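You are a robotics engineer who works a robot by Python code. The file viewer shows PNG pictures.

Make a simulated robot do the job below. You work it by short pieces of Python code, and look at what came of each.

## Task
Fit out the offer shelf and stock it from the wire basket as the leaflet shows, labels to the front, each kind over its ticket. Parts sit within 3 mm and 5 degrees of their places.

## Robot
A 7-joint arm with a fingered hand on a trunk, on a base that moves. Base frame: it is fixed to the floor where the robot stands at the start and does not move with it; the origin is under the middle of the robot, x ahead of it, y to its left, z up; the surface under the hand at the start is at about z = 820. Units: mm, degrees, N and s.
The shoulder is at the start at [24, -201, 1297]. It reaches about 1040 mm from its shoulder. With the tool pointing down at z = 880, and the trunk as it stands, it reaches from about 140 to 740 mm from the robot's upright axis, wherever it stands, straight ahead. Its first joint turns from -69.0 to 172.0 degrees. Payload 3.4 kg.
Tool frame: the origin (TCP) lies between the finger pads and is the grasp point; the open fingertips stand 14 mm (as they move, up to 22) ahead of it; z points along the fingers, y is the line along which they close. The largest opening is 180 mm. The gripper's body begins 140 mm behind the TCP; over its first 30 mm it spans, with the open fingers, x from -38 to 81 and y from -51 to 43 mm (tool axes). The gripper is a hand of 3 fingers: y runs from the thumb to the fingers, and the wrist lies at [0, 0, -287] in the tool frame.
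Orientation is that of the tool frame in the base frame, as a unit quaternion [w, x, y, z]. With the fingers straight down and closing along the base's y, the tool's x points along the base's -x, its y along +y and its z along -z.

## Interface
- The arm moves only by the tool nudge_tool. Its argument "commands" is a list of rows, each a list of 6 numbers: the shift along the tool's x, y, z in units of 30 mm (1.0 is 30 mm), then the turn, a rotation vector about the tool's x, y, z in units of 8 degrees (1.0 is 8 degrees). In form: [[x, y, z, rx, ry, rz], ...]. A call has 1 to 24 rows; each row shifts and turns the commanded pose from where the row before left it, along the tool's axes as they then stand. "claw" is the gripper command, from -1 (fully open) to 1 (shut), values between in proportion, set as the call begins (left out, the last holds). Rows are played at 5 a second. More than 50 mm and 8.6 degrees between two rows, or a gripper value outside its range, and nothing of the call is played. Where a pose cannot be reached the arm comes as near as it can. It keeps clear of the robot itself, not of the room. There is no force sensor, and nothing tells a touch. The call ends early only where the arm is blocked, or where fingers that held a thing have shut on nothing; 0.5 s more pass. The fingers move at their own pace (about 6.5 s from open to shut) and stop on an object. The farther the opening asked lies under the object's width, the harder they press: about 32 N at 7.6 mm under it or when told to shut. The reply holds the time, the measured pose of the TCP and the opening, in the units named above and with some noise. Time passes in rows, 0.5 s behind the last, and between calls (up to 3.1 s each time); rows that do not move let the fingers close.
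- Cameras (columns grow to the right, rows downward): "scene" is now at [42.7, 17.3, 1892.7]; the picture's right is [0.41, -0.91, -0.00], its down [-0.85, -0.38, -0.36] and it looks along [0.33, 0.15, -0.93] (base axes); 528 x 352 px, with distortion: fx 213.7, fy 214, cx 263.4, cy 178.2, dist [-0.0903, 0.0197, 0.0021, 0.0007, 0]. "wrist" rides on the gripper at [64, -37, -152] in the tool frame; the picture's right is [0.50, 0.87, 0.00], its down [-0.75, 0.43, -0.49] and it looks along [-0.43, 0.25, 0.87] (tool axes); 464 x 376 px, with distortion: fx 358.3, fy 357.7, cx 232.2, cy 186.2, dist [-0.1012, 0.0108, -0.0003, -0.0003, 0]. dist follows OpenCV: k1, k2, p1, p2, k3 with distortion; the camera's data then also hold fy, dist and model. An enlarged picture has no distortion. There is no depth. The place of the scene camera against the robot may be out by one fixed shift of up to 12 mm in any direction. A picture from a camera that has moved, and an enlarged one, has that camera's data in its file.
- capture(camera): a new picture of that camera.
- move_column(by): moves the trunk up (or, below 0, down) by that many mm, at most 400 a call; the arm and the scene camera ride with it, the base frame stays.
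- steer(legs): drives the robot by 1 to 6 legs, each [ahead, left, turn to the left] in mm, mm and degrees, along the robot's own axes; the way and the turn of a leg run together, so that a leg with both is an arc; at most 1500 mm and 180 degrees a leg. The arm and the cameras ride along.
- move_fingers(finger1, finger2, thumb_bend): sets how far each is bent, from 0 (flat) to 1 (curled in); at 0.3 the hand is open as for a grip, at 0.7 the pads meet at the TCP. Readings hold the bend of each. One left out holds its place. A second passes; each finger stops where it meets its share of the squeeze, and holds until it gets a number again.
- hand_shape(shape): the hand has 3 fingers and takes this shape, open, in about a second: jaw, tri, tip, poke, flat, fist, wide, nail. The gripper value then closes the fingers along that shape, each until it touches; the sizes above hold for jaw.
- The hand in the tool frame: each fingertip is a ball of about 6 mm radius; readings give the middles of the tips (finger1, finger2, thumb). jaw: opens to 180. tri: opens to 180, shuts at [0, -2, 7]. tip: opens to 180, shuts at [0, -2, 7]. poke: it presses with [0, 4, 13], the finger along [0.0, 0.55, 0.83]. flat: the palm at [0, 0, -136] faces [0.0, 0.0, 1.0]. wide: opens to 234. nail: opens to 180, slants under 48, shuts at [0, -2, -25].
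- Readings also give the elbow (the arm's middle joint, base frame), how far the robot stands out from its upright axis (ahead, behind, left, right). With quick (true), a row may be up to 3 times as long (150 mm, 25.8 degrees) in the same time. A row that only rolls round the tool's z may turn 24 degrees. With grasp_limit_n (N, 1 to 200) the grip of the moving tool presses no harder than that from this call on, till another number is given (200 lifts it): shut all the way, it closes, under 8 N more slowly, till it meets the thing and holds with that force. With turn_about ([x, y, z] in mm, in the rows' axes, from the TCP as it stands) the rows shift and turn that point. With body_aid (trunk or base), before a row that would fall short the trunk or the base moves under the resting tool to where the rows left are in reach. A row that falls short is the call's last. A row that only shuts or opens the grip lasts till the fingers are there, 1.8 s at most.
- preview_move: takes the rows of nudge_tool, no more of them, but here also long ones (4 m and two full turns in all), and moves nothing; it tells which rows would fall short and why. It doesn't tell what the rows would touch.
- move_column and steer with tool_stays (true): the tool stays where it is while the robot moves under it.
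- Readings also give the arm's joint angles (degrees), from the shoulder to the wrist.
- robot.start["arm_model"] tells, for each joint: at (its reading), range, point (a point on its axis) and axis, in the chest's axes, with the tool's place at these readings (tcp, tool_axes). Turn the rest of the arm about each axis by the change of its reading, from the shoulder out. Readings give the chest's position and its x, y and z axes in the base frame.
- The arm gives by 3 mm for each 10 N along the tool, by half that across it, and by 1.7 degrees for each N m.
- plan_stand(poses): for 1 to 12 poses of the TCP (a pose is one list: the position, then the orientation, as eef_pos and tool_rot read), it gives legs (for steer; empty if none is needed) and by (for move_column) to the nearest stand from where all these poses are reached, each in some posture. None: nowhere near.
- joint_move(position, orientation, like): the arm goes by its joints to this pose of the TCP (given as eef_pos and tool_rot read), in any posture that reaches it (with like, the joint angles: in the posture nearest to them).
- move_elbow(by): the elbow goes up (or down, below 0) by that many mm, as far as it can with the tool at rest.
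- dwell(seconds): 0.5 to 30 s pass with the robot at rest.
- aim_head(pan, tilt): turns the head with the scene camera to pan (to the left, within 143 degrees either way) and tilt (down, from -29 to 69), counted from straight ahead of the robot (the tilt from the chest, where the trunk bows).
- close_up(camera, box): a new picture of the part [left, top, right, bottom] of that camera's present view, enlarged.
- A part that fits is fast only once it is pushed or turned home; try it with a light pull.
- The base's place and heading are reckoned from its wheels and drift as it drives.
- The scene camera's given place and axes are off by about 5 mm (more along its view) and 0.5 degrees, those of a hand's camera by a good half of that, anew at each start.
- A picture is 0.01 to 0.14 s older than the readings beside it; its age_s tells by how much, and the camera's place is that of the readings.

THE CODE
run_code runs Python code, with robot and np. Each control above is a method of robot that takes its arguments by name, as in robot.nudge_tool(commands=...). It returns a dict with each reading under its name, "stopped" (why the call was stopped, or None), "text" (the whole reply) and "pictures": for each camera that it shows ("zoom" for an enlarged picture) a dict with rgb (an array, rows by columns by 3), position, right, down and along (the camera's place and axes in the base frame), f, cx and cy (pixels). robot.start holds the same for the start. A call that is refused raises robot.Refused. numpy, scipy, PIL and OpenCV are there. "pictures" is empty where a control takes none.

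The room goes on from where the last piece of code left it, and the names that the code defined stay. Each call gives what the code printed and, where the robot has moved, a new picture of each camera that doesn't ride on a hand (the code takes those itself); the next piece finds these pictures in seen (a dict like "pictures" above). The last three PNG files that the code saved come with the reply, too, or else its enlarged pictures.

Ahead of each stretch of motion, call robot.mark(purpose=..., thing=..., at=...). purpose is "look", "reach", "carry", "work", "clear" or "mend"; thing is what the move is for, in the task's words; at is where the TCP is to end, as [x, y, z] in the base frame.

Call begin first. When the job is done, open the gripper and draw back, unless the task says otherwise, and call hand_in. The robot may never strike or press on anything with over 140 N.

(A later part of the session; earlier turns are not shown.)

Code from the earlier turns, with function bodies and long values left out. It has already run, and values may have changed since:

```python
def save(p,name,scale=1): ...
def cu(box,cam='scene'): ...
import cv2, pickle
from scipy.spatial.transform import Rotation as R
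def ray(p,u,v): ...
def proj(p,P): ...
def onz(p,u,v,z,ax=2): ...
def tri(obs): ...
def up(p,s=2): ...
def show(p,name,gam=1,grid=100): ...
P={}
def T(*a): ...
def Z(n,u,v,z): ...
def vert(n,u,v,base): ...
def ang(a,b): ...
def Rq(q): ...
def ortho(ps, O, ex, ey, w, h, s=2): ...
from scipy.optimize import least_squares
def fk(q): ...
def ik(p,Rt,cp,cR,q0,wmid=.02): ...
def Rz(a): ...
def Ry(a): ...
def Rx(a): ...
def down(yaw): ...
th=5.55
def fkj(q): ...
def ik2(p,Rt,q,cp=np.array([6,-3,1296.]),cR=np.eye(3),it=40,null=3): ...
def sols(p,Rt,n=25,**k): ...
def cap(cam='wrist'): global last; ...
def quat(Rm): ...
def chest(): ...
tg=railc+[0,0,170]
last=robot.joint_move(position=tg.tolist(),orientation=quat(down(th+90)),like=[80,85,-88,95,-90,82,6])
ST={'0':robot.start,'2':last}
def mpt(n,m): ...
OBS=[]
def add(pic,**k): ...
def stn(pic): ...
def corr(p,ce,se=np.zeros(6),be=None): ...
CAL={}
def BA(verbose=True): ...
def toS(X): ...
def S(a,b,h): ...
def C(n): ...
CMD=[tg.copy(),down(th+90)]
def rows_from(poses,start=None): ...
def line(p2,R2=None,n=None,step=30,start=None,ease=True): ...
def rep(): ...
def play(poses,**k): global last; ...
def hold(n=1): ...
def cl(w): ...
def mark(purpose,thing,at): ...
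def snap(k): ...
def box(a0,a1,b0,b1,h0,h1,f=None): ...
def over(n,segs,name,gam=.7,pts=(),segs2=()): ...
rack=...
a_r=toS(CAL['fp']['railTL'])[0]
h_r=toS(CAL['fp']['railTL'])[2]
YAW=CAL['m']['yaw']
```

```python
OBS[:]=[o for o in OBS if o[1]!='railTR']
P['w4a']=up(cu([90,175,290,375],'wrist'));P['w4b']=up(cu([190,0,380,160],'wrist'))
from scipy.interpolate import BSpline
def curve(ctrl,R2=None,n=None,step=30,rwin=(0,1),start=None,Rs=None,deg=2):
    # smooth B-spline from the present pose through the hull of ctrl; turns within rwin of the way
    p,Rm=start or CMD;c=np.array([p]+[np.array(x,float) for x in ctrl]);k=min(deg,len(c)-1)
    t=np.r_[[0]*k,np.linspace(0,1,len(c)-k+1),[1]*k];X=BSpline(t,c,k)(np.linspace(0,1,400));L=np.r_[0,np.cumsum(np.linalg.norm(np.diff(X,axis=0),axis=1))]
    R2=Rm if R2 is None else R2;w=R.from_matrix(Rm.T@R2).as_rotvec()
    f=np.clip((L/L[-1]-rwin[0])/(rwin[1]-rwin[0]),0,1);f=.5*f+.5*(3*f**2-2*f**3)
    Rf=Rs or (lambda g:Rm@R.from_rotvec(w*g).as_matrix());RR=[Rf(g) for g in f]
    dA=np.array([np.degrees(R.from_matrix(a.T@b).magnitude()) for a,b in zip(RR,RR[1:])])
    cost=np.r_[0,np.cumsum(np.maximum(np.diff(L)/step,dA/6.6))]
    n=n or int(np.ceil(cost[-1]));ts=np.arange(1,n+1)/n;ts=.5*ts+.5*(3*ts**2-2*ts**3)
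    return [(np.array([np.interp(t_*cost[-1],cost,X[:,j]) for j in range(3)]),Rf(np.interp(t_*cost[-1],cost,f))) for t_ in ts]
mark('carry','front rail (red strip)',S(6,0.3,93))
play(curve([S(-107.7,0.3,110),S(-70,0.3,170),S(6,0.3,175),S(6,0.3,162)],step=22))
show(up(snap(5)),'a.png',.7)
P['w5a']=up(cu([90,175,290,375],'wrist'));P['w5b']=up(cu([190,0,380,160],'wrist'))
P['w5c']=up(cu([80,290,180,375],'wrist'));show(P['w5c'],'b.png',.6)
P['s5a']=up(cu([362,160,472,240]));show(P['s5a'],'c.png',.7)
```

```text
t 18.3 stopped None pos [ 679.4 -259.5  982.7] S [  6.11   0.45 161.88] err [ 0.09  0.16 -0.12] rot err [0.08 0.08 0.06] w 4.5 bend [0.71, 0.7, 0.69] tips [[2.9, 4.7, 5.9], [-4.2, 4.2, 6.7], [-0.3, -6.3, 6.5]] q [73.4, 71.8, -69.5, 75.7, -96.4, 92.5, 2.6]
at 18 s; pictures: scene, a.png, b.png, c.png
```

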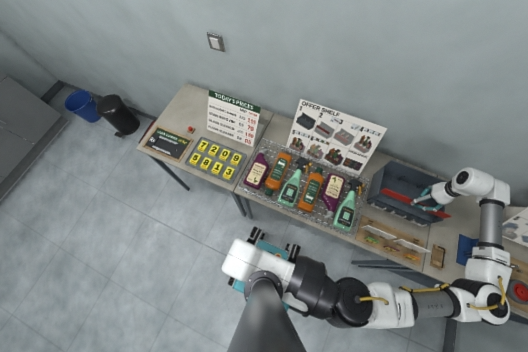

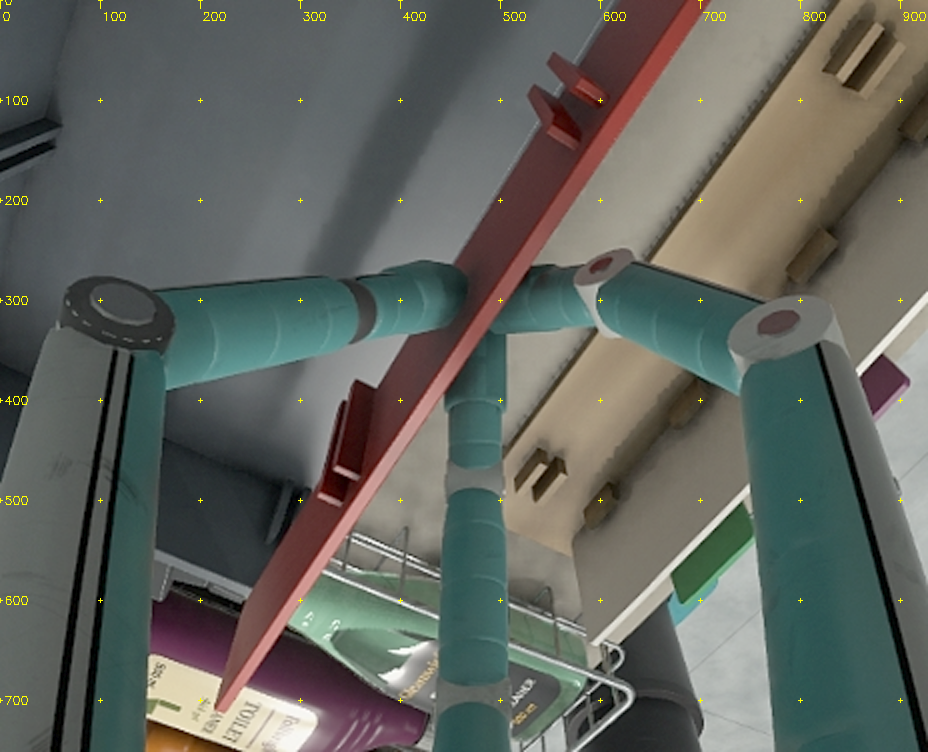

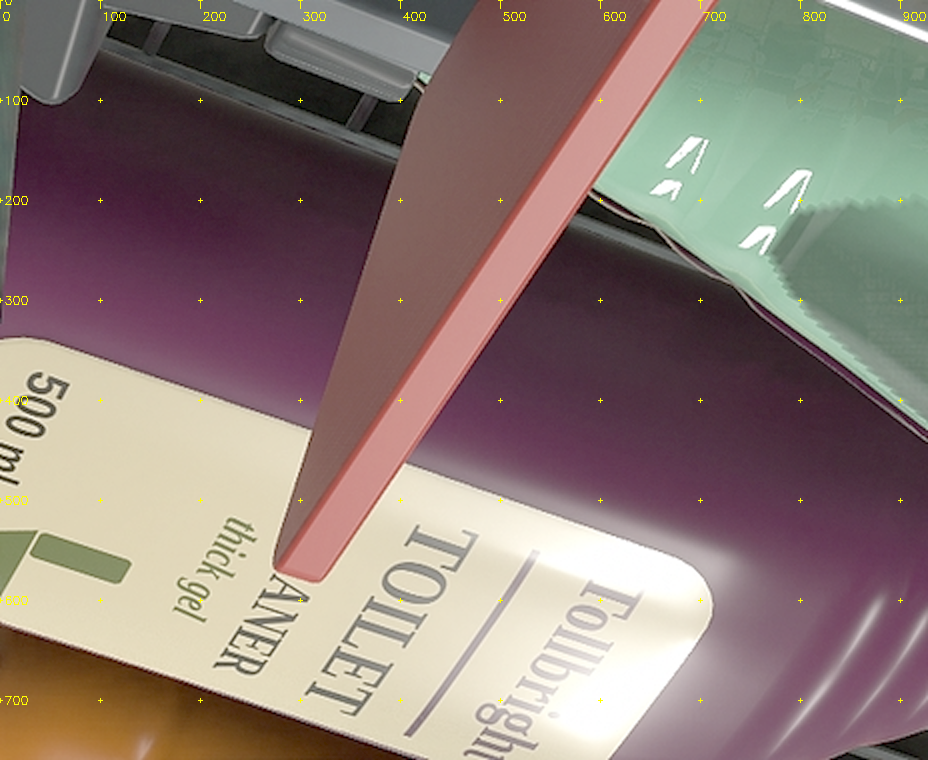

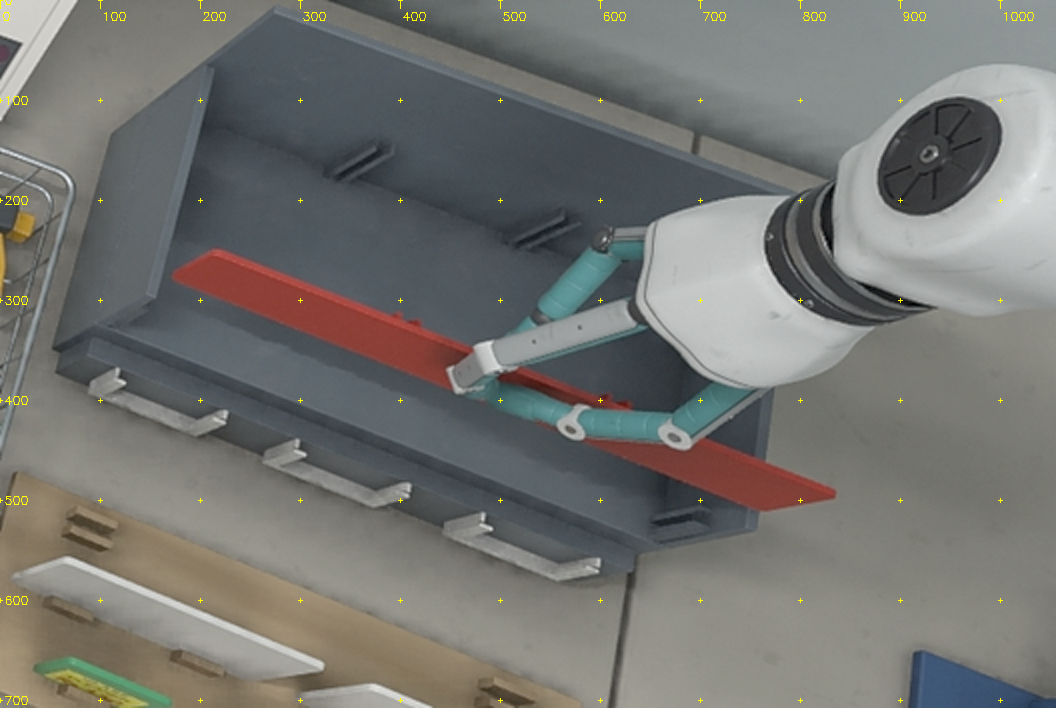

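```python
P['w5d']=up(cu([75,205,195,305],'wrist'));P['w5e']=up(cu([0,30,60,110],'wrist'));P['w5f']=up(cu([240,0,463,330],'wrist'))
P['s5b']=up(cu([364,178,418,214]));P['s5c']=up(cu([412,200,466,236]))
from scipy.ndimage import map_coordinates,gaussian_filter1d
def hidden(o,X,boxes):
    # boxes: (R,t,lo,hi)
    hid=np.zeros(len(X),bool)
    for Rb,tb,lo,hi in boxes:
        o2=(o-tb)@Rb;d=(X-tb)@Rb-o2;lo=np.array(lo)+.25;hi=np.array(hi)-.25
        with np.errstate(all='ignore'):t1=(lo-o2)/d;t2=(hi-o2)/d
        tn=np.minimum(t1,t2).max(1);tf=np.maximum(t1,t2).min(1);hid|=(tn<tf)&(tn<1)&(tf>0)
    return hid
def samples(segs,ns):
    return np.vstack([a+(b-a)*((np.arange(n)+.5)/n*.9+.05)[:,None] for (a,b),n in zip(segs,ns)]),np.vstack([np.tile((b-a)/np.linalg.norm(b-a),(n,1)) for (a,b),n in zip(segs,ns)])
def search(p,X,Dv,boxes,kmm,thr=2.0):
    uv=proj(p,X);t=proj(p,X+Dv*.5)-uv;tl=np.linalg.norm(t,axis=1);t/=tl[:,None]+1e-9;n=np.c_[-t[:,1],t[:,0]];h,w=p['rgb'].shape[:2]
    dep=(X-p['position'])@p['along']
    ok=(dep>40)&(uv[:,0]>8)&(uv[:,0]<w-8)&(uv[:,1]>8)&(uv[:,1]<h-8)&~hidden(p['position'],X,boxes)&(tl>.1*p['f']/np.abs(dep))
    idx=np.where(ok)[0]
    if not len(idx):return idx,np.zeros((0,2)),np.zeros((0,2))
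    k=int(max(4,kmm*p['f']/np.median(dep[idx])));s_=np.arange(-k-3,k+3.1,.5)
    pr=0
    for dt in(-4,-2,0,2,4):
        q=uv[idx,None]+s_[None,:,None]*n[idx,None]+dt*t[idx,None]
        pr=pr+cv2.remap(p['rgb'],q[...,0].astype(np.float32),q[...,1].astype(np.float32),cv2.INTER_LINEAR,borderMode=cv2.BORDER_REPLICATE).astype(float)/5
    g=np.linalg.norm(gaussian_filter1d(pr,2.5,axis=1,order=1),axis=2)*2
    gw=g*np.exp(-.5*(s_/(.7*k))**2);j=gw.argmax(1)
    for _ in range(4):
        j=np.clip(j,1,len(s_)-2);ar=np.arange(len(j));j=j+(g[ar,j+1]>g[ar,j])-(g[ar,j-1]>g[ar,j]).astype(int)
    good=(g[ar,j]>thr)&(np.abs(s_[j])<=k)
    return idx[good],(uv[idx]+s_[j][:,None]*n[idx])[good],n[idx][good]
def efit(model,x0,sig,cams,ks=(3,2,1.2,.8),sp=4,thr=2.0,wts=None):
    # model(x)->(segs,boxes); cams(x)->list of cameras
    x=np.array(x0,float);x0=x.copy();sig=np.array(sig,float);ns=[max(2,int(np.linalg.norm(a-b)/sp)) for a,b in model(x)[0]]
    for k in ks:
        sg,bx=model(x);X,Dv=samples(sg,ns);M=[search(p,X,Dv,bx,k,thr) for p in cams(x)]
        def f(y):
            X,_=samples(model(y)[0],ns)
            return np.concatenate([((proj(p,X[i])-q)*n).sum(1)/2*(wts[j] if wts else 1) for j,(p,(i,q,n)) in enumerate(zip(cams(y),M)) if len(i)]+[(y-x0)/sig*.25]*16)
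        s_=least_squares(f,x,loss='cauchy',f_scale=.8,x_scale=sig);x=s_.x
    r=s_.fun[:-16*len(x)];print('  n',[len(m[0]) for m in M],'med px',(2*np.median(np.abs(r))).round(2),'x',x,'sd',np.sqrt(np.diag(np.linalg.pinv(s_.jac.T@s_.jac))))
    return x
def shelf_model(m=None):
    m=m or CAL['m'];W=m['W']/2;D=m['D'];hf,hw,hb,bd,hr=[m[k] for k in('hf','hw','hb','bd','hbar')];Rm=Rz(m['yaw']);t=np.array([m['x'],m['y'],m['z']])
    E=[((0,-W+6,hf),(0,W-6,hf)),((-bd,-W+6,hr),(-bd,W-6,hr)),((0,-W+6,hr),(0,W-6,hr)),((D,-W,hb),(D,W,hb))]
    for s_ in(1,-1):
        w=s_*W;wi=s_*(W-6)
        E+=[((0,w,0),(0,w,hw)),((0,w,hw),(D-6,w,hw)),((0,wi,hw),(D-6,wi,hw)),((0,wi,hf),(0,wi,hw)),((D,w,0),(D,w,hb)),((-bd,wi,0),(-bd,wi,hr)),((-bd,wi,hr),(0,wi,hr)),((0,w,0),(D,w,0))]
    B=[((0,-W,0),(D,W,hf)),((0,W-6,0),(D,W,hw)),((0,-W,0),(D,-W+6,hw)),((D-6,-W,0),(D,W,hb)),((-bd,-W+6,0),(1,W-6,hr))]
    return [(Rm@a+t,Rm@b+t) for a,b in E],[(Rm,t,lo,hi) for lo,hi in B]
def hand_boxes(st):
    p=np.array(st['eef_pos']);Rm=Rq(st['tool_rot']);B=[]
    for tp,an in zip(st['fingertips'],(30,150,-90)):
        r=np.hypot(tp[0],tp[1]);kn=[(r,0,12),(r+5,0,-25),(52+.36*r,0,-65),(35,0,-140)]
        for a,b in zip(kn,kn[1:]):
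            a=np.array(a);b=np.array(b);d=b-a;L=np.linalg.norm(d);Rl=Rm@Rz(an)@Ry(np.degrees(np.arctan2(d[0],d[2])))
            B.append((Rl,p+Rm@Rz(an)@a,(-12,-10.5,-5),(12,10.5,L+5)))
    return B+[(Rm,p,(-46,-46,-350),(46,46,-137))]
def register(names,extra=(),ks=(3,2,1),segs=()):
    k=stn(names[0]);sg,bx=shelf_model();sg=sg+list(segs);bx=bx+list(extra)+(hand_boxes(ST[k[1:]]) if 'fingertips' in ST[k[1:]] else [])
    ce=CAL['we'] if k[0]=='w' else CAL['sc']
    CAL['se'][k]=efit(lambda x:(sg,bx),np.zeros(6),[.6,.6,.6,.1,.1,.1] if k[0]=='w' else [1,1,1,.1,.1,.1],lambda x:[corr(P[n],ce,x,CAL['be'] if k[1:]=='0' else None) for n in names],ks=ks)
def pose(x): return Rz(CAL['m']['yaw'])@R.from_rotvec(np.radians(x[3:6])).as_matrix(),S(*x[:3])
def rail_model(x,dim):
    L,Hh,t=dim[:3];Rm,p=pose(x);f=lambda a,b,h:Rm@[a,b,h]+p   # origin: middle of the top edge
    E=[e for e in box(-t/2,t/2,-L/2,L/2,-Hh,0,f) if np.linalg.norm(e[0]-e[1])>10];B=[(Rm,p,(-t/2,-L/2,-Hh),(t/2,L/2,0))]
    if len(dim)>3:
      for b in(-52.8,52.8):B.append((Rm,p,(0,b-7,-Hh),(10,b+7,-4)))
    return E,B
x=efit(lambda x:rail_model(x[:6],list(x[6:])+[1]),[-105.1,0,53,0,0,0,310.6,45,4],[2,2,2,.05,.3,.3,2,2,.5],lambda x:[C(n) for n in['w0a','w0b','w2b','w2c','w3a','w3c','s1b','s0a']],ks=(1.5,1,.7))
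RD=list(x[6:])+[1]
over('w3a',rail_model(x,RD)[0],'a.png');over('s1b',rail_model(x,RD)[0],'b.png');over('w0b',rail_model(x,RD)[0],'c.png')
```

```text
n [83, 126, 107, 58, 77, 107, 250, 181] med px 0.51 x [-105.31    0.08   54.06   -0.18   -0.34   -0.11  311.52   48.44    3.49] sd [0.03 0.27 0.09 0.07 0.06 0.02 0.54 0.18 0.05]
at 18 s; pictures: a.png, b.png, c.png
```

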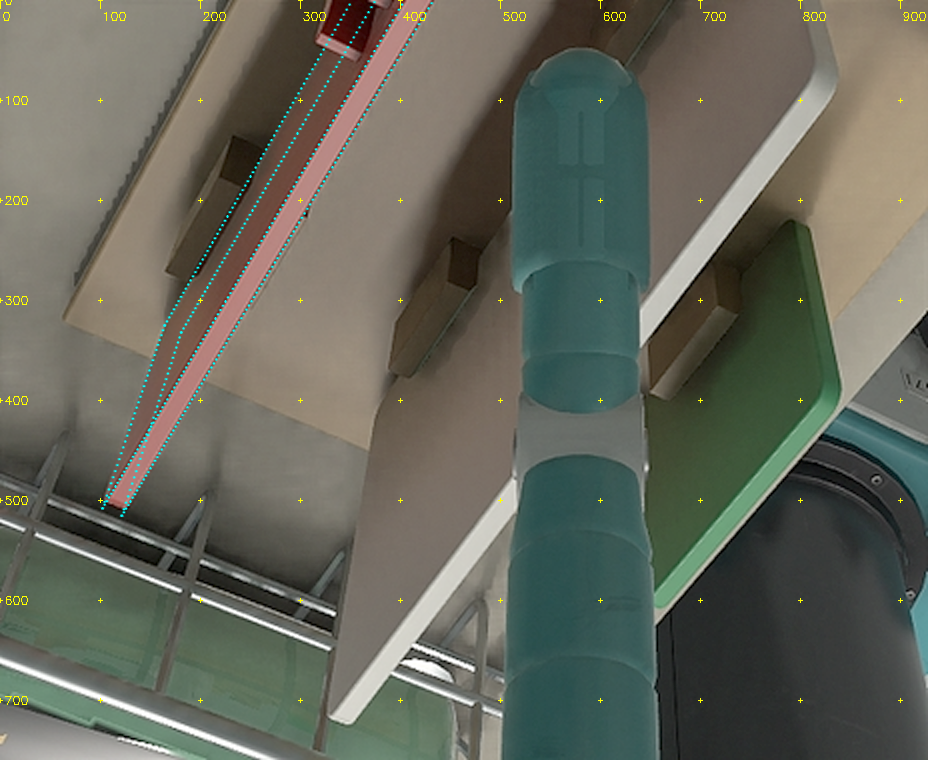

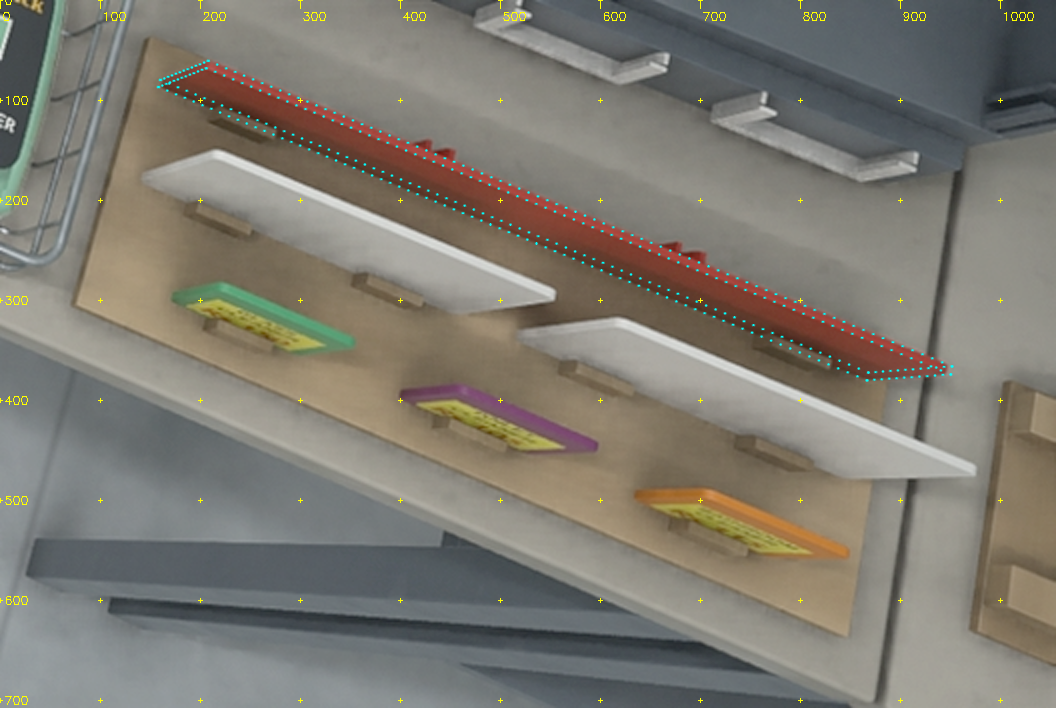

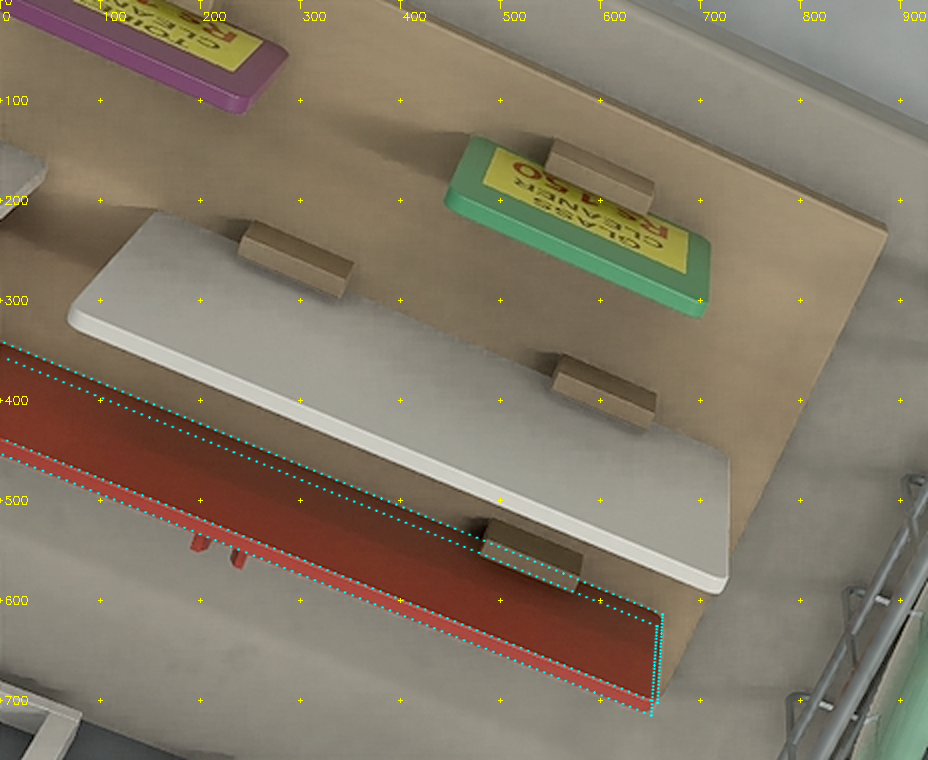

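```python
RD=[311,48.5,3.5,1]
x0=np.array([8.5,0,174.5,0,0,0.])
register(['w5d','w5e'],rail_model(x0,RD)[1]);register(['s5a','s5b','s5c'],rail_model(x0,RD)[1])
def withhand(mod,k):
    hb=hand_boxes(ST[str(k)])+shelf_model()[1]
    def f(x):
        E,B=mod(x);return E,B+hb
    return f
xw=efit(withhand(lambda x:rail_model(x,RD),5),x0,[2,2,2,1,2,1],lambda x:[C(n) for n in['w5a','w5b','w5c']],ks=(4,3,2,1,.7))
x=efit(withhand(lambda x:rail_model(x,RD),5),xw,[2,2,2,1,2,1],lambda x:[C(n) for n in['w5a','w5b','w5c','s5b','s5c']],ks=(3,2,1,.7))
W2=CAL['m']['W']/2;hf=CAL['m']['hf']
ribs=[]
for s_ in(1,-1):ribs+=box(2.3,5.8,s_*(W2-13),s_*(W2-6),hf,hf+42)+box(11.3,14.8,s_*(W2-13),s_*(W2-6),hf,hf+42)
over('w5d',rail_model(x,RD)[0],'a.png',.5,segs2=shelf_model()[0]+ribs);over('s5c',rail_model(x,RD)[0],'b.png',segs2=shelf_model()[0]+ribs);over('w2a',ribs+shelf_model()[0],'c.png',.5)
```

```text
n [4, 0] med px 2.25 x [-0.    0.01  0.03  0.01  0.   -0.  ] sd [0.6  0.52 0.5  0.08 0.1  0.1 ]
  n [554, 286, 125] med px 0.5 x [ 0.59  0.28 -5.15 -0.09 -0.15 -0.08] sd [0.89 0.62 0.76 0.03 0.05 0.02]
  n [71, 51, 27] med px 0.36 x [  8.72   0.95 172.88   0.03  -2.07  -0.98] sd [0.32 1.68 1.22 0.35 0.15 0.1 ]
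  n [71, 52, 28, 114, 64] med px 0.5 x [  9.18  -0.43 174.7   -0.63  -1.93  -0.8 ] sd [0.03 0.15 0.09 0.05 0.08 0.02]
at 18 s; pictures: a.png, b.png, c.png
```

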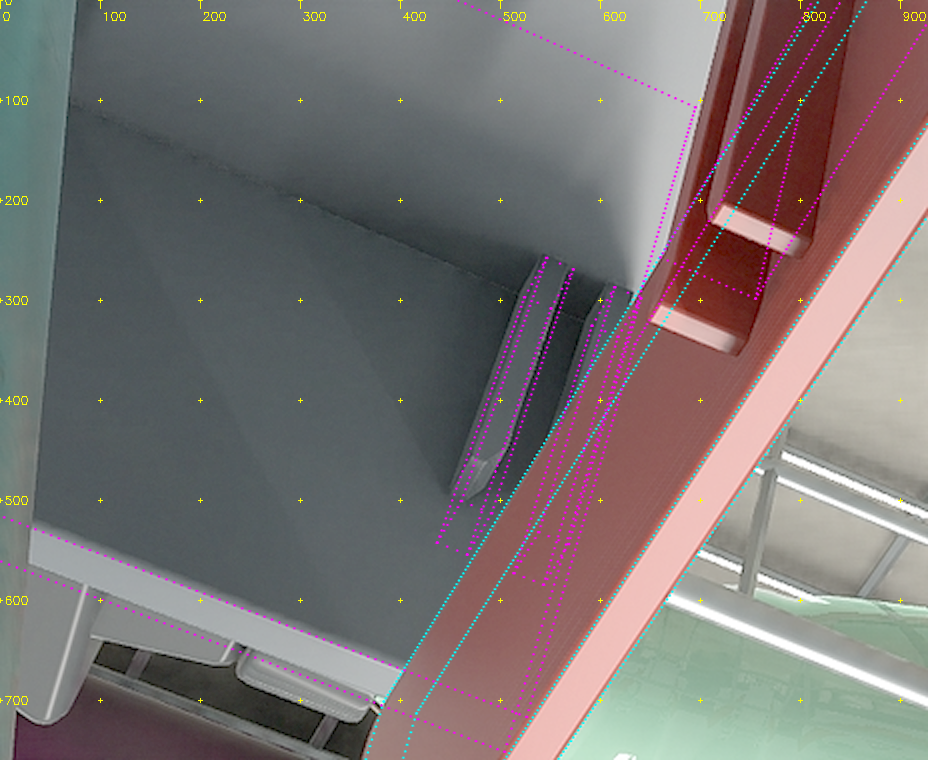

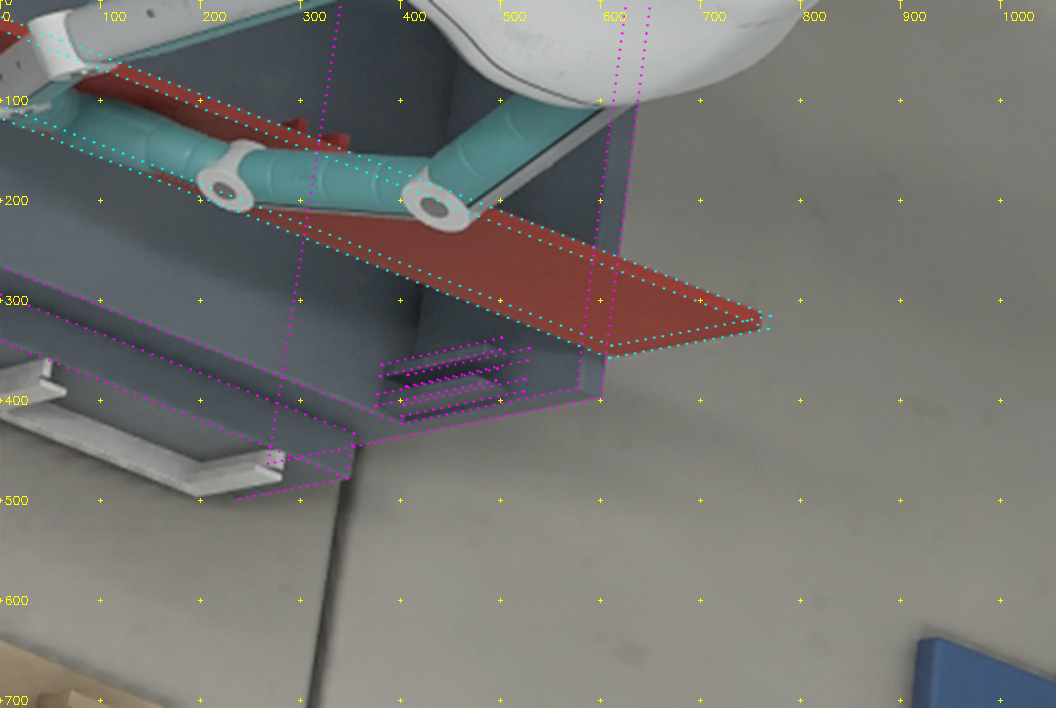

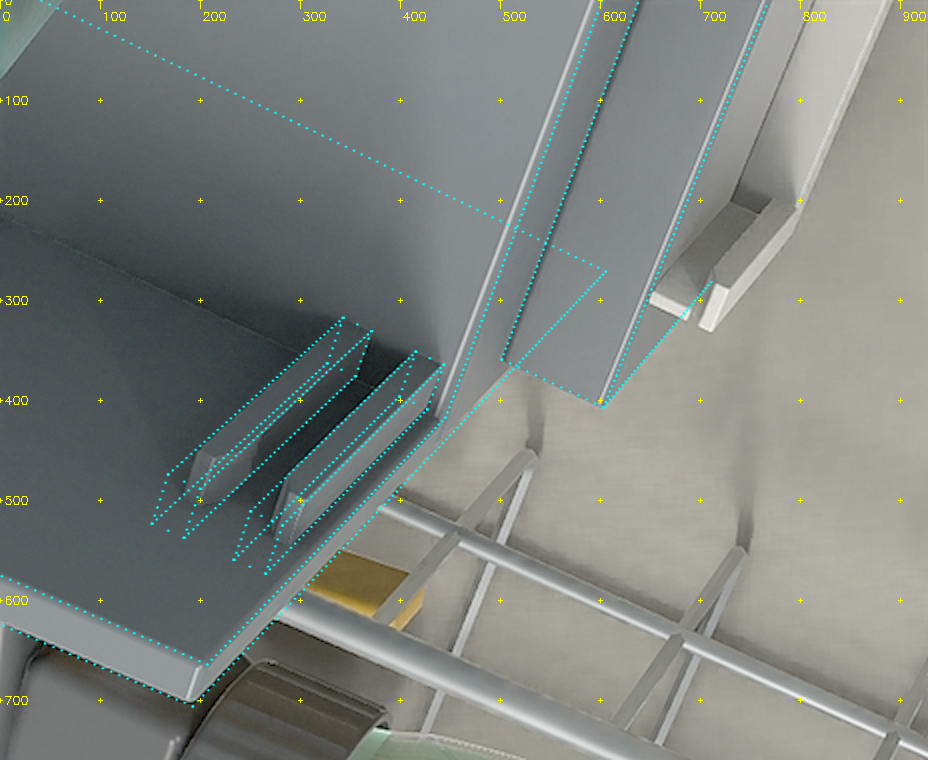

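```python
ST['1'].update(fingertips=robot.start['fingertips'])
def plate(x,L,Hh,t,m=None):
    m=m or CAL['m'];Rm=Rz(m['yaw'])@R.from_rotvec(np.radians(x[3:6])).as_matrix();p=Rz(m['yaw'])@x[:3]+[m['x'],m['y'],m['z']];f=lambda a,b,h:Rm@[a,b,h]+p
    return [e for e in box(-t/2,t/2,-L/2,L/2,-Hh,0,f) if np.linalg.norm(e[0]-e[1])>10],[(Rm,p,(-t/2,-L/2,-Hh),(t/2,L/2,0))]
EX0=dict(ta0=-214.8,ta1=-85.9,tb=165,th=4.2,da=-150.3,db=83,dh=81,dL=141,dH=76,dt=3.5,ka=-195.1,kb=100,kh=56,kL=58,kH=51,kt=5,ra=-105.3,rb=0,rh=54,rL=311,rH=49,rt=3.5)
def world_model(m,with_rail=True):
    E,B=shelf_model(m);f=lambda a,b,h:Rz(m['yaw'])@[a,b,h]+[m['x'],m['y'],m['z']]
    E+=[(f(m['ta0'],m['tb'],m['th']),f(m['ta1'],m['tb'],m['th']))]
    for s_ in(1,-1):e,b=plate(np.array([m['da'],s_*m['db'],m['dh'],0,0,0]),m['dL'],m['dH'],m['dt'],m);E+=e;B+=b
    for s_ in(1,0,-1):e,b=plate(np.array([m['ka'],s_*m['kb'],m['kh'],0,0,0]),m['kL'],m['kH'],m['kt'],m);E+=e;B+=b
    e,b=plate(np.array([m['ra'],m['rb'],m['rh'],0,0,0]),m['rL'],m['rH'],m['rt'],m);E+=e;B+=b
    return E,B
_search=search
def search(p,X,Dv,boxes,kmm,thr=2.0): return _search(p,X,Dv,list(boxes)+p.get('occ',[]),kmm,thr)
names=['w0a','w0b','w0c','w0d','w0e','w2a','w2b','w2c','w2d','w3a','w3b','w3c','s0a','s0b','s0c','s1a','s1b','s2b','s2c']
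for n in names:P[n]['occ']=hand_boxes(ST[stn(n)[1:]])
ks_=['x','y','z','yaw','W','D','hf','hw','hb','bd','hbar']+list(EX0);m0={**CAL['m'],**EX0};sts=['w0','w2','w3','s0','s1','s2'];nk=len(ks_)
x0=np.r_[[m0[k] for k in ks_],CAL['we'],CAL['sc'],CAL['be'],np.zeros(36)]
sig=np.r_[[3,3,3,.5]+[2]*(nk-4),[2,2,2,.25,.25,.25],[7,7,8,.4,.4,.4],[4,4,.3],[.4,.4,.4,.08,.08,.08]*6]
def cams(x): return [corr(P[n],x[nk:nk+6] if n[0]=='w' else x[nk+6:nk+12],x[nk+15+6*sts.index(stn(n)):][:6],x[nk+12:nk+15] if n[1]=='0' else None) for n in names]
import time;t0=time.time()
xg=efit(lambda x:world_model({**m0,**dict(zip(ks_,x))}),x0,sig,cams,ks=(1.5,1,.7),sp=8);print(time.time()-t0)
print({k:round(float(v),2) for k,v in zip(ks_,xg)});print(xg[nk:nk+15]);print(xg[nk+15:].reshape(-1,6))
```

```text
n [122, 207, 129, 130, 23, 35, 214, 172, 132, 77, 115, 59, 252, 183, 223, 348, 481, 441, 363] med px 0.43 x [ 672.68 -259.53  821.25    5.54  325.9   158.9    58.08  117.83  188.92   13.52   41.27 -214.8   -85.9   164.61    5.92 -149.99   82.95   81.4   141.27
   74.02    3.77 -194.99   99.86   56.76   57.69   49.22    3.64 -105.12    0.05   54.6   311.94   47.57    3.62   -1.21    2.02    0.77    0.06   -0.21
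   -0.14   -1.27    3.89    8.49   -0.26   -0.12   -0.18   -0.67    1.08   -0.1     0.04   -0.04    0.42   -0.08   -0.02   -0.01   -0.09   -0.23   -0.57
   -0.06    0.01    0.06    0.06    0.23    0.1     0.04    0.08   -0.03   -0.05    0.05    0.05    0.     -0.01    0.01    0.07    0.03   -0.03   -0.01
   -0.     -0.01   -0.02   -0.06   -0.03   -0.01   -0.     -0.  ] sd [0.97 0.89 1.77 0.18 0.66 0.56 0.55 0.56 0.76 0.08 0.55 2.   2.   0.34 0.56 0.32 0.18 0.58 0.31 0.3  0.05 0.41 0.22 0.57 0.15 0.33 0.06 0.23 0.27 0.56 0.8
 0.21 0.05 1.04 1.18 1.53 0.07 0.1  0.16 1.89 2.07 2.43 0.07 0.09 0.17 1.21 1.4  0.07 0.4  0.4  0.39 0.07 0.06 0.07 0.32 0.34 0.33 0.06 0.06 0.06 0.32 0.34
 0.34 0.06 0.07 0.06 0.4  0.4  0.38 0.06 0.06 0.07 0.38 0.38 0.36 0.05 0.05 0.05 0.38 0.38 0.36 0.05 0.05 0.05]
6.941648721694946
{'x': 672.68, 'y': -259.53, 'z': 821.25, 'yaw': 5.54, 'W': 325.9, 'D': 158.9, 'hf': 58.08, 'hw': 117.83, 'hb': 188.92, 'bd': 13.52, 'hbar': 41.27, 'ta0': -214.8, 'ta1': -85.9, 'tb': 164.61, 'th': 5.92, 'da': -149.99, 'db': 82.95, 'dh': 81.4, 'dL': 141.27, 'dH': 74.02, 'dt': 3.77, 'ka': -194.99, 'kb': 99.86, 'kh': 56.76, 'kL': 57.69, 'kH': 49.22, 'kt': 3.64, 'ra': -105.12, 'rb': 0.05, 'rh': 54.6, 'rL': 311.94, 'rH': 47.57, 'rt': 3.62}
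[-1.21  2.02  0.77  0.06 -0.21 -0.14 -1.27  3.89  8.49 -0.26 -0.12 -0.18 -0.67  1.08 -0.1 ]
[[ 0.04 -0.04  0.42 -0.08 -0.02 -0.01]
 [-0.09 -0.23 -0.57 -0.06  0.01  0.06]
 [ 0.06  0.23  0.1   0.04  0.08 -0.03]
 [-0.05  0.05  0.05  0.   -0.01  0.01]
 [ 0.07  0.03 -0.03 -0.01 -0.   -0.01]
 [-0.02 -0.06 -0.03 -0.01 -0.   -0.  ]]
at 18 s; pictures: none, as the robot has not moved
```

```python
CAL['m']={**m0,**dict(zip(ks_,xg))};CAL['we']=xg[nk:nk+6];CAL['sc']=xg[nk+6:nk+12];CAL['be']=xg[nk+12:nk+15];CAL['se']=dict(zip(sts,xg[nk+15:].reshape(-1,6)))
RD=[311.9,47.6,3.6,1];YAW=CAL['m']['yaw']
print(toS(ST['4']['eef_pos']),toS(ST['5']['eef_pos']),toS(CMD[0]))
x4=efit(withhand(lambda x:rail_model(x,RD),4),[-105.1,0,54.6,0,0,0],[1,.5,.5,.3,2,1],lambda x:[C(n) for n in['w4a','w4b']],ks=(2,1,.7))
register(['w5d','w5e'],rail_model(x,RD)[1],thr=1) if 0 else None
register(['s5a','s5b','s5c'],rail_model(x,RD)[1],ks=(1.5,1,.7))
xw=efit(withhand(lambda x:rail_model(x,RD),5),[9,-.4,175.3,0,-2,-.9],[2,.5,.5,1,2,1],lambda x:[C(n) for n in['w5a','w5b','w5c']],ks=(3,2,1,.7))
x=efit(withhand(lambda x:rail_model(x,RD),5),xw,[2,2,2,1,2,1],lambda x:[C(n) for n in['w5a','w5b','w5c','s5b','s5c']],ks=(2,1,.7))
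W2=CAL['m']['W']/2;hf=CAL['m']['hf']
for pic,uv in[('w2a',(371,332)),('w2a',(413,352)),('w5d',(571,269)),('w5d',(607,283))]:print(toS(onz(C(pic),*uv,S(0,0,hf)[2])))
```

```text
[-107.93   -0.45   40.65] [  6.69  -0.62 161.45] [  6.58  -0.76 161.57]
  n [46, 47] med px 0.48 x [-106.43    0.     54.59   -0.12   -1.48   -0.16] sd [0.13 0.5  0.49 0.29 0.1  0.08]
  n [553, 286, 130] med px 0.5 x [-0.48  0.83  0.08  0.04 -0.07 -0.13] sd [0.82 0.62 0.6  0.03 0.04 0.02]
  n [59, 50, 17] med px 0.51 x [  9.93  -0.46 174.94  -0.36  -1.81  -0.74] sd [0.14 0.49 0.52 0.25 0.1  0.07]
  n [63, 50, 19, 115, 62] med px 0.53 x [  9.48  -0.39 173.28  -0.47  -1.94  -0.73] sd [0.03 0.21 0.09 0.05 0.07 0.02]
[ 11.12 150.3   58.08]
[  5.88 150.36  58.08]
[ 11.53 150.03  58.08]
[  6.83 149.82  58.08]
at 18 s; pictures: none, as the robot has not moved
```

```python
def grip_of(xm):
    Rm,p=pose(np.array(xm,float));return Rm.T@(CMD[0]-p),Rm.T@CMD[1]
def tool_for(g,xd):
    Rm,p=pose(np.array(xd,float));return p+Rm@g[0],Rm@g[1]
G=grip_of([9.6,-.4,174,-.42,-1.9,-.73])
play(line(*tool_for(G,[8.8,0,167,0,0,0]),n=3))
def rail_look(k,xe):
    snap(k);n=lambda s:f'{s[0]}{k}{s[1]}'
    P[n('wa')]=up(cu([90,175,290,375],'wrist'));P[n('wb')]=up(cu([190,0,380,160],'wrist'));P[n('wc')]=up(cu([80,265,200,375],'wrist'))
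    P[n('sa')]=up(cu([362,160,472,240]));P[n('sb')]=up(cu([364,178,418,214]));P[n('sc')]=up(cu([408,200,462,236]))
    register([n('sa'),n('sb'),n('sc')],rail_model(np.array(xe,float),RD)[1],ks=(2,1,.7))
    efit(withhand(lambda x:rail_model(x,RD),k),xe,[2,.5,.5,1,2,1],lambda x:[C(n(s)) for s in['wa','wb','wc']],ks=(3,2,1,.7))
    x=efit(withhand(lambda x:rail_model(x,RD),k),xe,[2,2,2,1,2,1],lambda x:[C(n(s)) for s in['wa','wb','wc','sb','sc']],ks=(3,2,1,.7))
    over(n('wc'),rail_model(x,RD)[0],'a.png',.55,segs2=shelf_model()[0]);over(n('sb'),[],'b.png',.6);over(n('sc'),[],'c.png',.6)
    return x
x=rail_look(6,[8.8,0,167,0,0,0])
```

```text
t 19.5 stopped None pos [ 678.7 -259.   974.4] S [  6.04  -0.05 153.15] err [ 0.64  0.33 -1.52] rot err [-0.    0.03  0.23] w 4.5 bend [0.71, 0.7, 0.69] tips [[2.9, 4.7, 5.9], [-4.2, 4.2, 6.7], [-0.3, -6.3, 6.5]] q [73.3, 70.7, -69.9, 73.9, -96.4, 93.5, 1.0]
  n [562, 283, 149] med px 0.5 x [-0.51  0.38 -0.29  0.03 -0.07 -0.07] sd [0.82 0.6  0.6  0.03 0.04 0.02]
  n [50, 46, 23] med px 0.63 x [  6.91  -0.   166.8    0.24  -0.16   0.16] sd [0.16 0.5  0.5  0.49 0.1  0.13]
  n [50, 47, 24, 116, 68] med px 0.53 x [  7.48   0.91 168.58  -0.1    0.06   0.22] sd [0.04 0.18 0.08 0.05 0.07 0.02]
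at 19 s; pictures: scene, a.png, b.png, c.png
```

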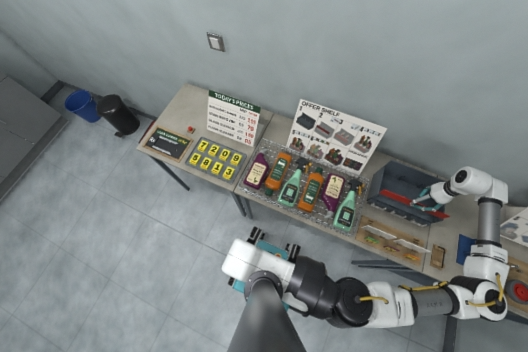

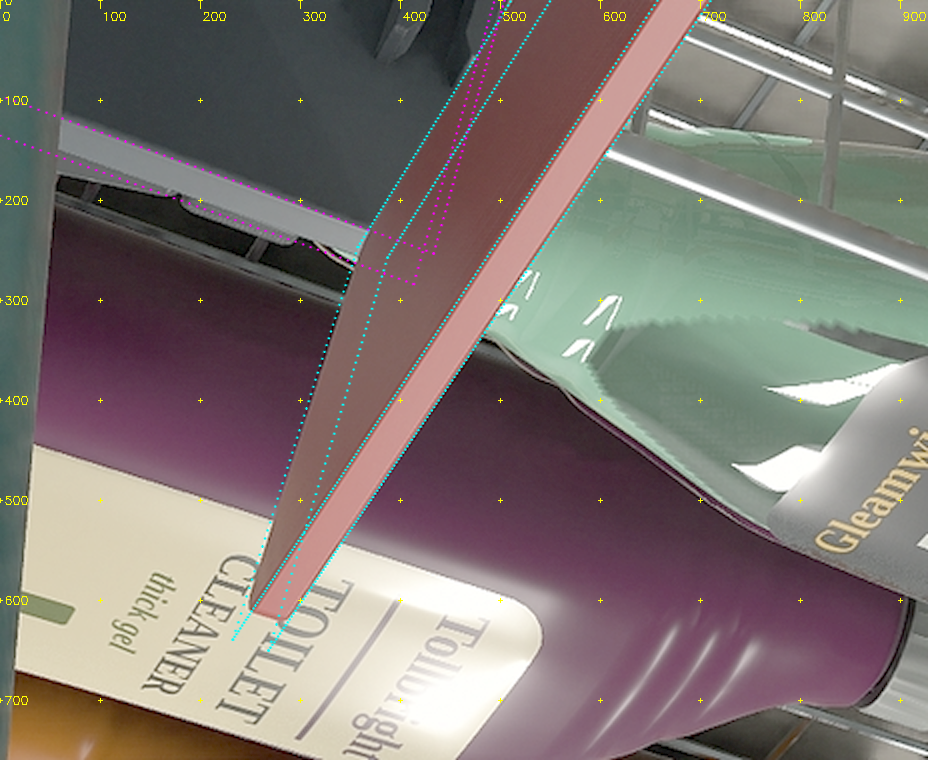

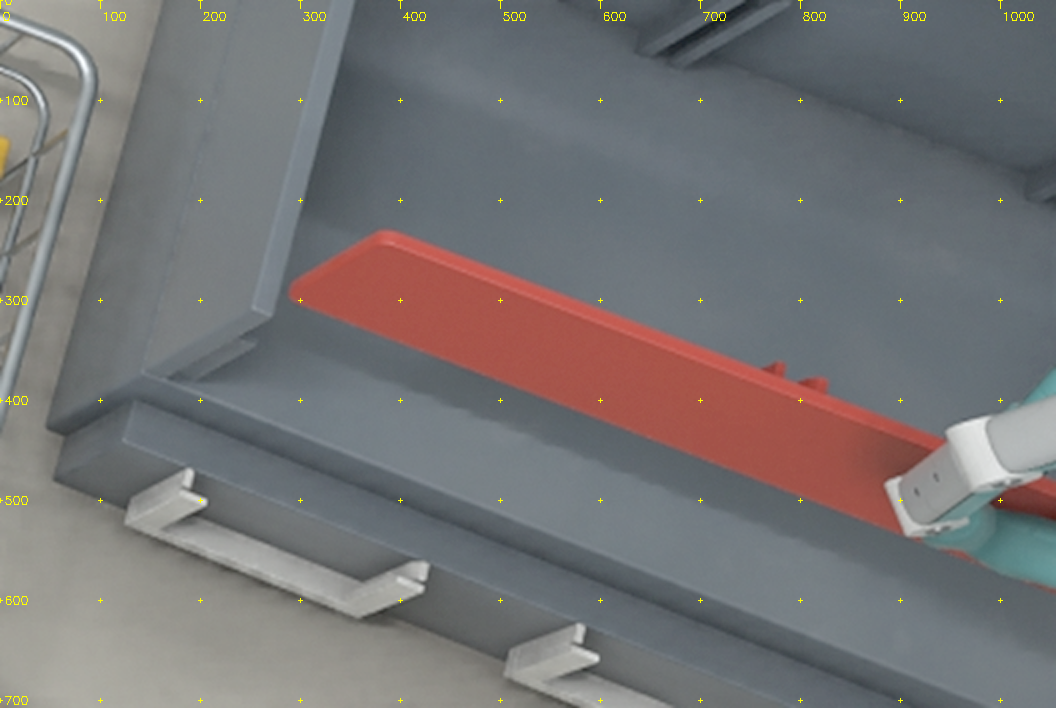

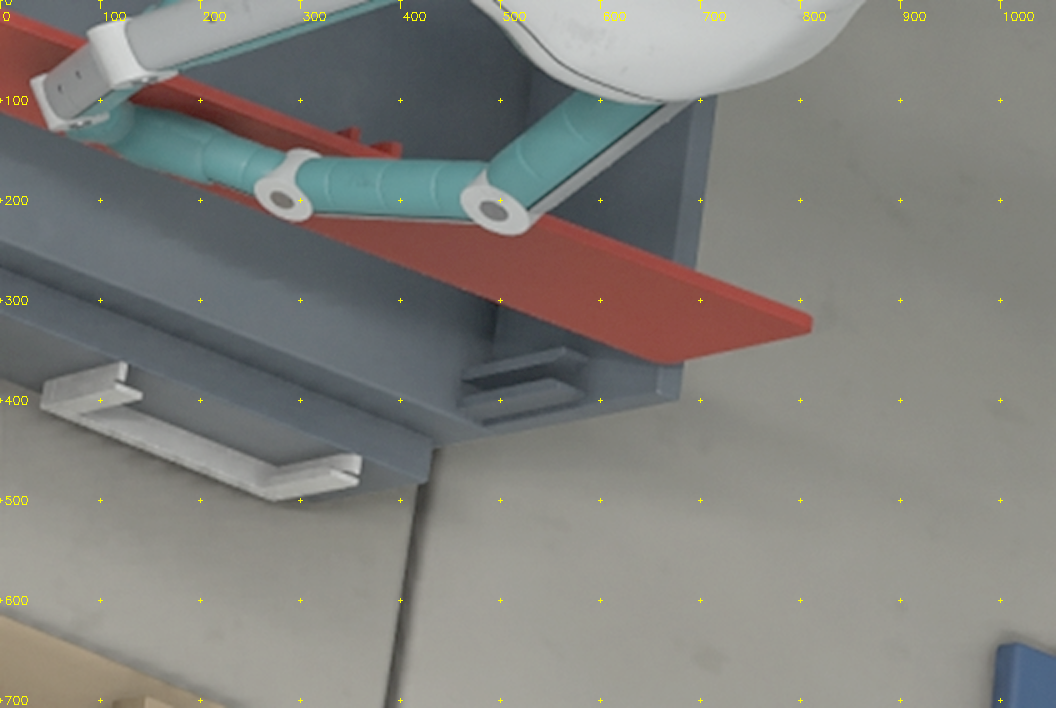

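```python
for k in '023456':
    st=ST[k];Rm=Rq(st['tool_rot']);p=P['w'+k];print(k,Rm.T@(p['position']-st['eef_pos']),Rm.T@p['along']*100,Rm.T@p['right']*100,toS(p['position']))
print(toS(CMD[0]),toS(CMD[0]+CMD[1]@[63.3,-36.6,-151.5]))
for k,xe in((5,[9.5,-.4,175,0,-1.9,-.7]),(6,[8.8,0,167.5,0,0,0])):
    efit(withhand(lambda x:rail_model(x,RD),k),xe,[2,1,.3,.3,.3,1],lambda x:[C(f's{k}{s}') for s in 'abc'],ks=(2,1,.7))
for i in range(3):
    r=robot.capture(camera='wrist');print(r['pictures']['wrist']['position'])
```

```text
0 [  62.9   -37.2  -150.97] [-42.49  24.64  87.11] [50.09 86.55 -0.04] [-322.35   77.03  494.25]
2 [  63.3   -38.29 -151.67] [-42.88  24.42  86.98] [49.71 86.78  0.15] [-68.7  -61.02 370.95]
3 [  63.52  -36.63 -152.48] [-42.66  24.6   87.04] [50.03 86.59  0.05] [-70.83 -65.33 258.45]
4 [  63.34  -36.75 -150.97] [-42.72  24.71  86.97] [50.   86.6  -0.03] [-71.33 -64.28 191.45]
5 [  65.25  -38.4  -150.35] [-42.84  24.59  86.95] [49.72 86.76 -0.04] [ 45.35 -66.06 311.65]
6 [  63.54  -35.33 -150.56] [-42.79  24.42  87.02] [49.85 86.69  0.19] [ 47.45 -64.05 301.95]
[  5.37  -0.31 154.67] [ 47.76 -64.23 304.4 ]
  n [170, 115, 62] med px 0.5 x [  8.69   0.46 175.03  -0.52  -1.72  -0.75] sd [0.17 0.21 0.3  0.12 0.11 0.05]
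  n [172, 116, 66] med px 0.5 x [  8.11   0.55 167.53  -0.29   0.05   0.12] sd [0.17 0.22 0.29 0.12 0.11 0.06]
[ 726.1 -318.7 1123.2]
[ 726.1 -318.7 1123.2]
[ 726.1 -318.7 1123.2]
at 19 s; pictures: none, as the robot has not moved
```

```python
G=grip_of([8.1,.4,167.3,-.2,0,.15])
play(line(*tool_for(G,[8.8,0,145,0,0,0]),n=6))
x=rail_look(7,[8.8,0,145,0,0,0])
efit(withhand(lambda x:rail_model(x,RD),7),[8.8,0,145,0,0,0],[2,1,.3,.3,.3,1],lambda x:[C(f's7{s}') for s in 'abc'],ks=(2,1,.7))
```

```text
t 21.0 stopped None pos [ 678.7 -260.2  953.7] S [  5.92  -1.25 132.45] err [-0.09 -0.59  0.08] rot err [-0.2   0.01  0.38] w 4.5 bend [0.71, 0.7, 0.69] tips [[2.9, 4.7, 5.9], [-4.2, 4.2, 6.7], [-0.3, -6.3, 6.5]] q [71.3, 70.4, -70.4, 73.4, -96.4, 91.0, 0.8]
  n [560, 284, 147] med px 0.51 x [-0.53  0.44 -0.38  0.02 -0.07 -0.08] sd [0.83 0.6  0.6  0.03 0.04 0.02]
  n [53, 48, 26] med px 0.52 x [  8.    -0.   144.78   0.    -0.17   0.21] sd [0.16 0.5  0.5  0.46 0.09 0.12]
  n [52, 48, 26, 113, 62] med px 0.51 x [  8.3    0.03 145.71  -0.1    0.     0.2 ] sd [0.04 0.32 0.08 0.06 0.07 0.02]
  n [166, 114, 62] med px 0.5 x [  8.74  -0.09 145.06  -0.43   0.08   0.04] sd [0.17 0.22 0.3  0.13 0.12 0.06]
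at 21 s; pictures: scene, a.png, b.png, c.png
```

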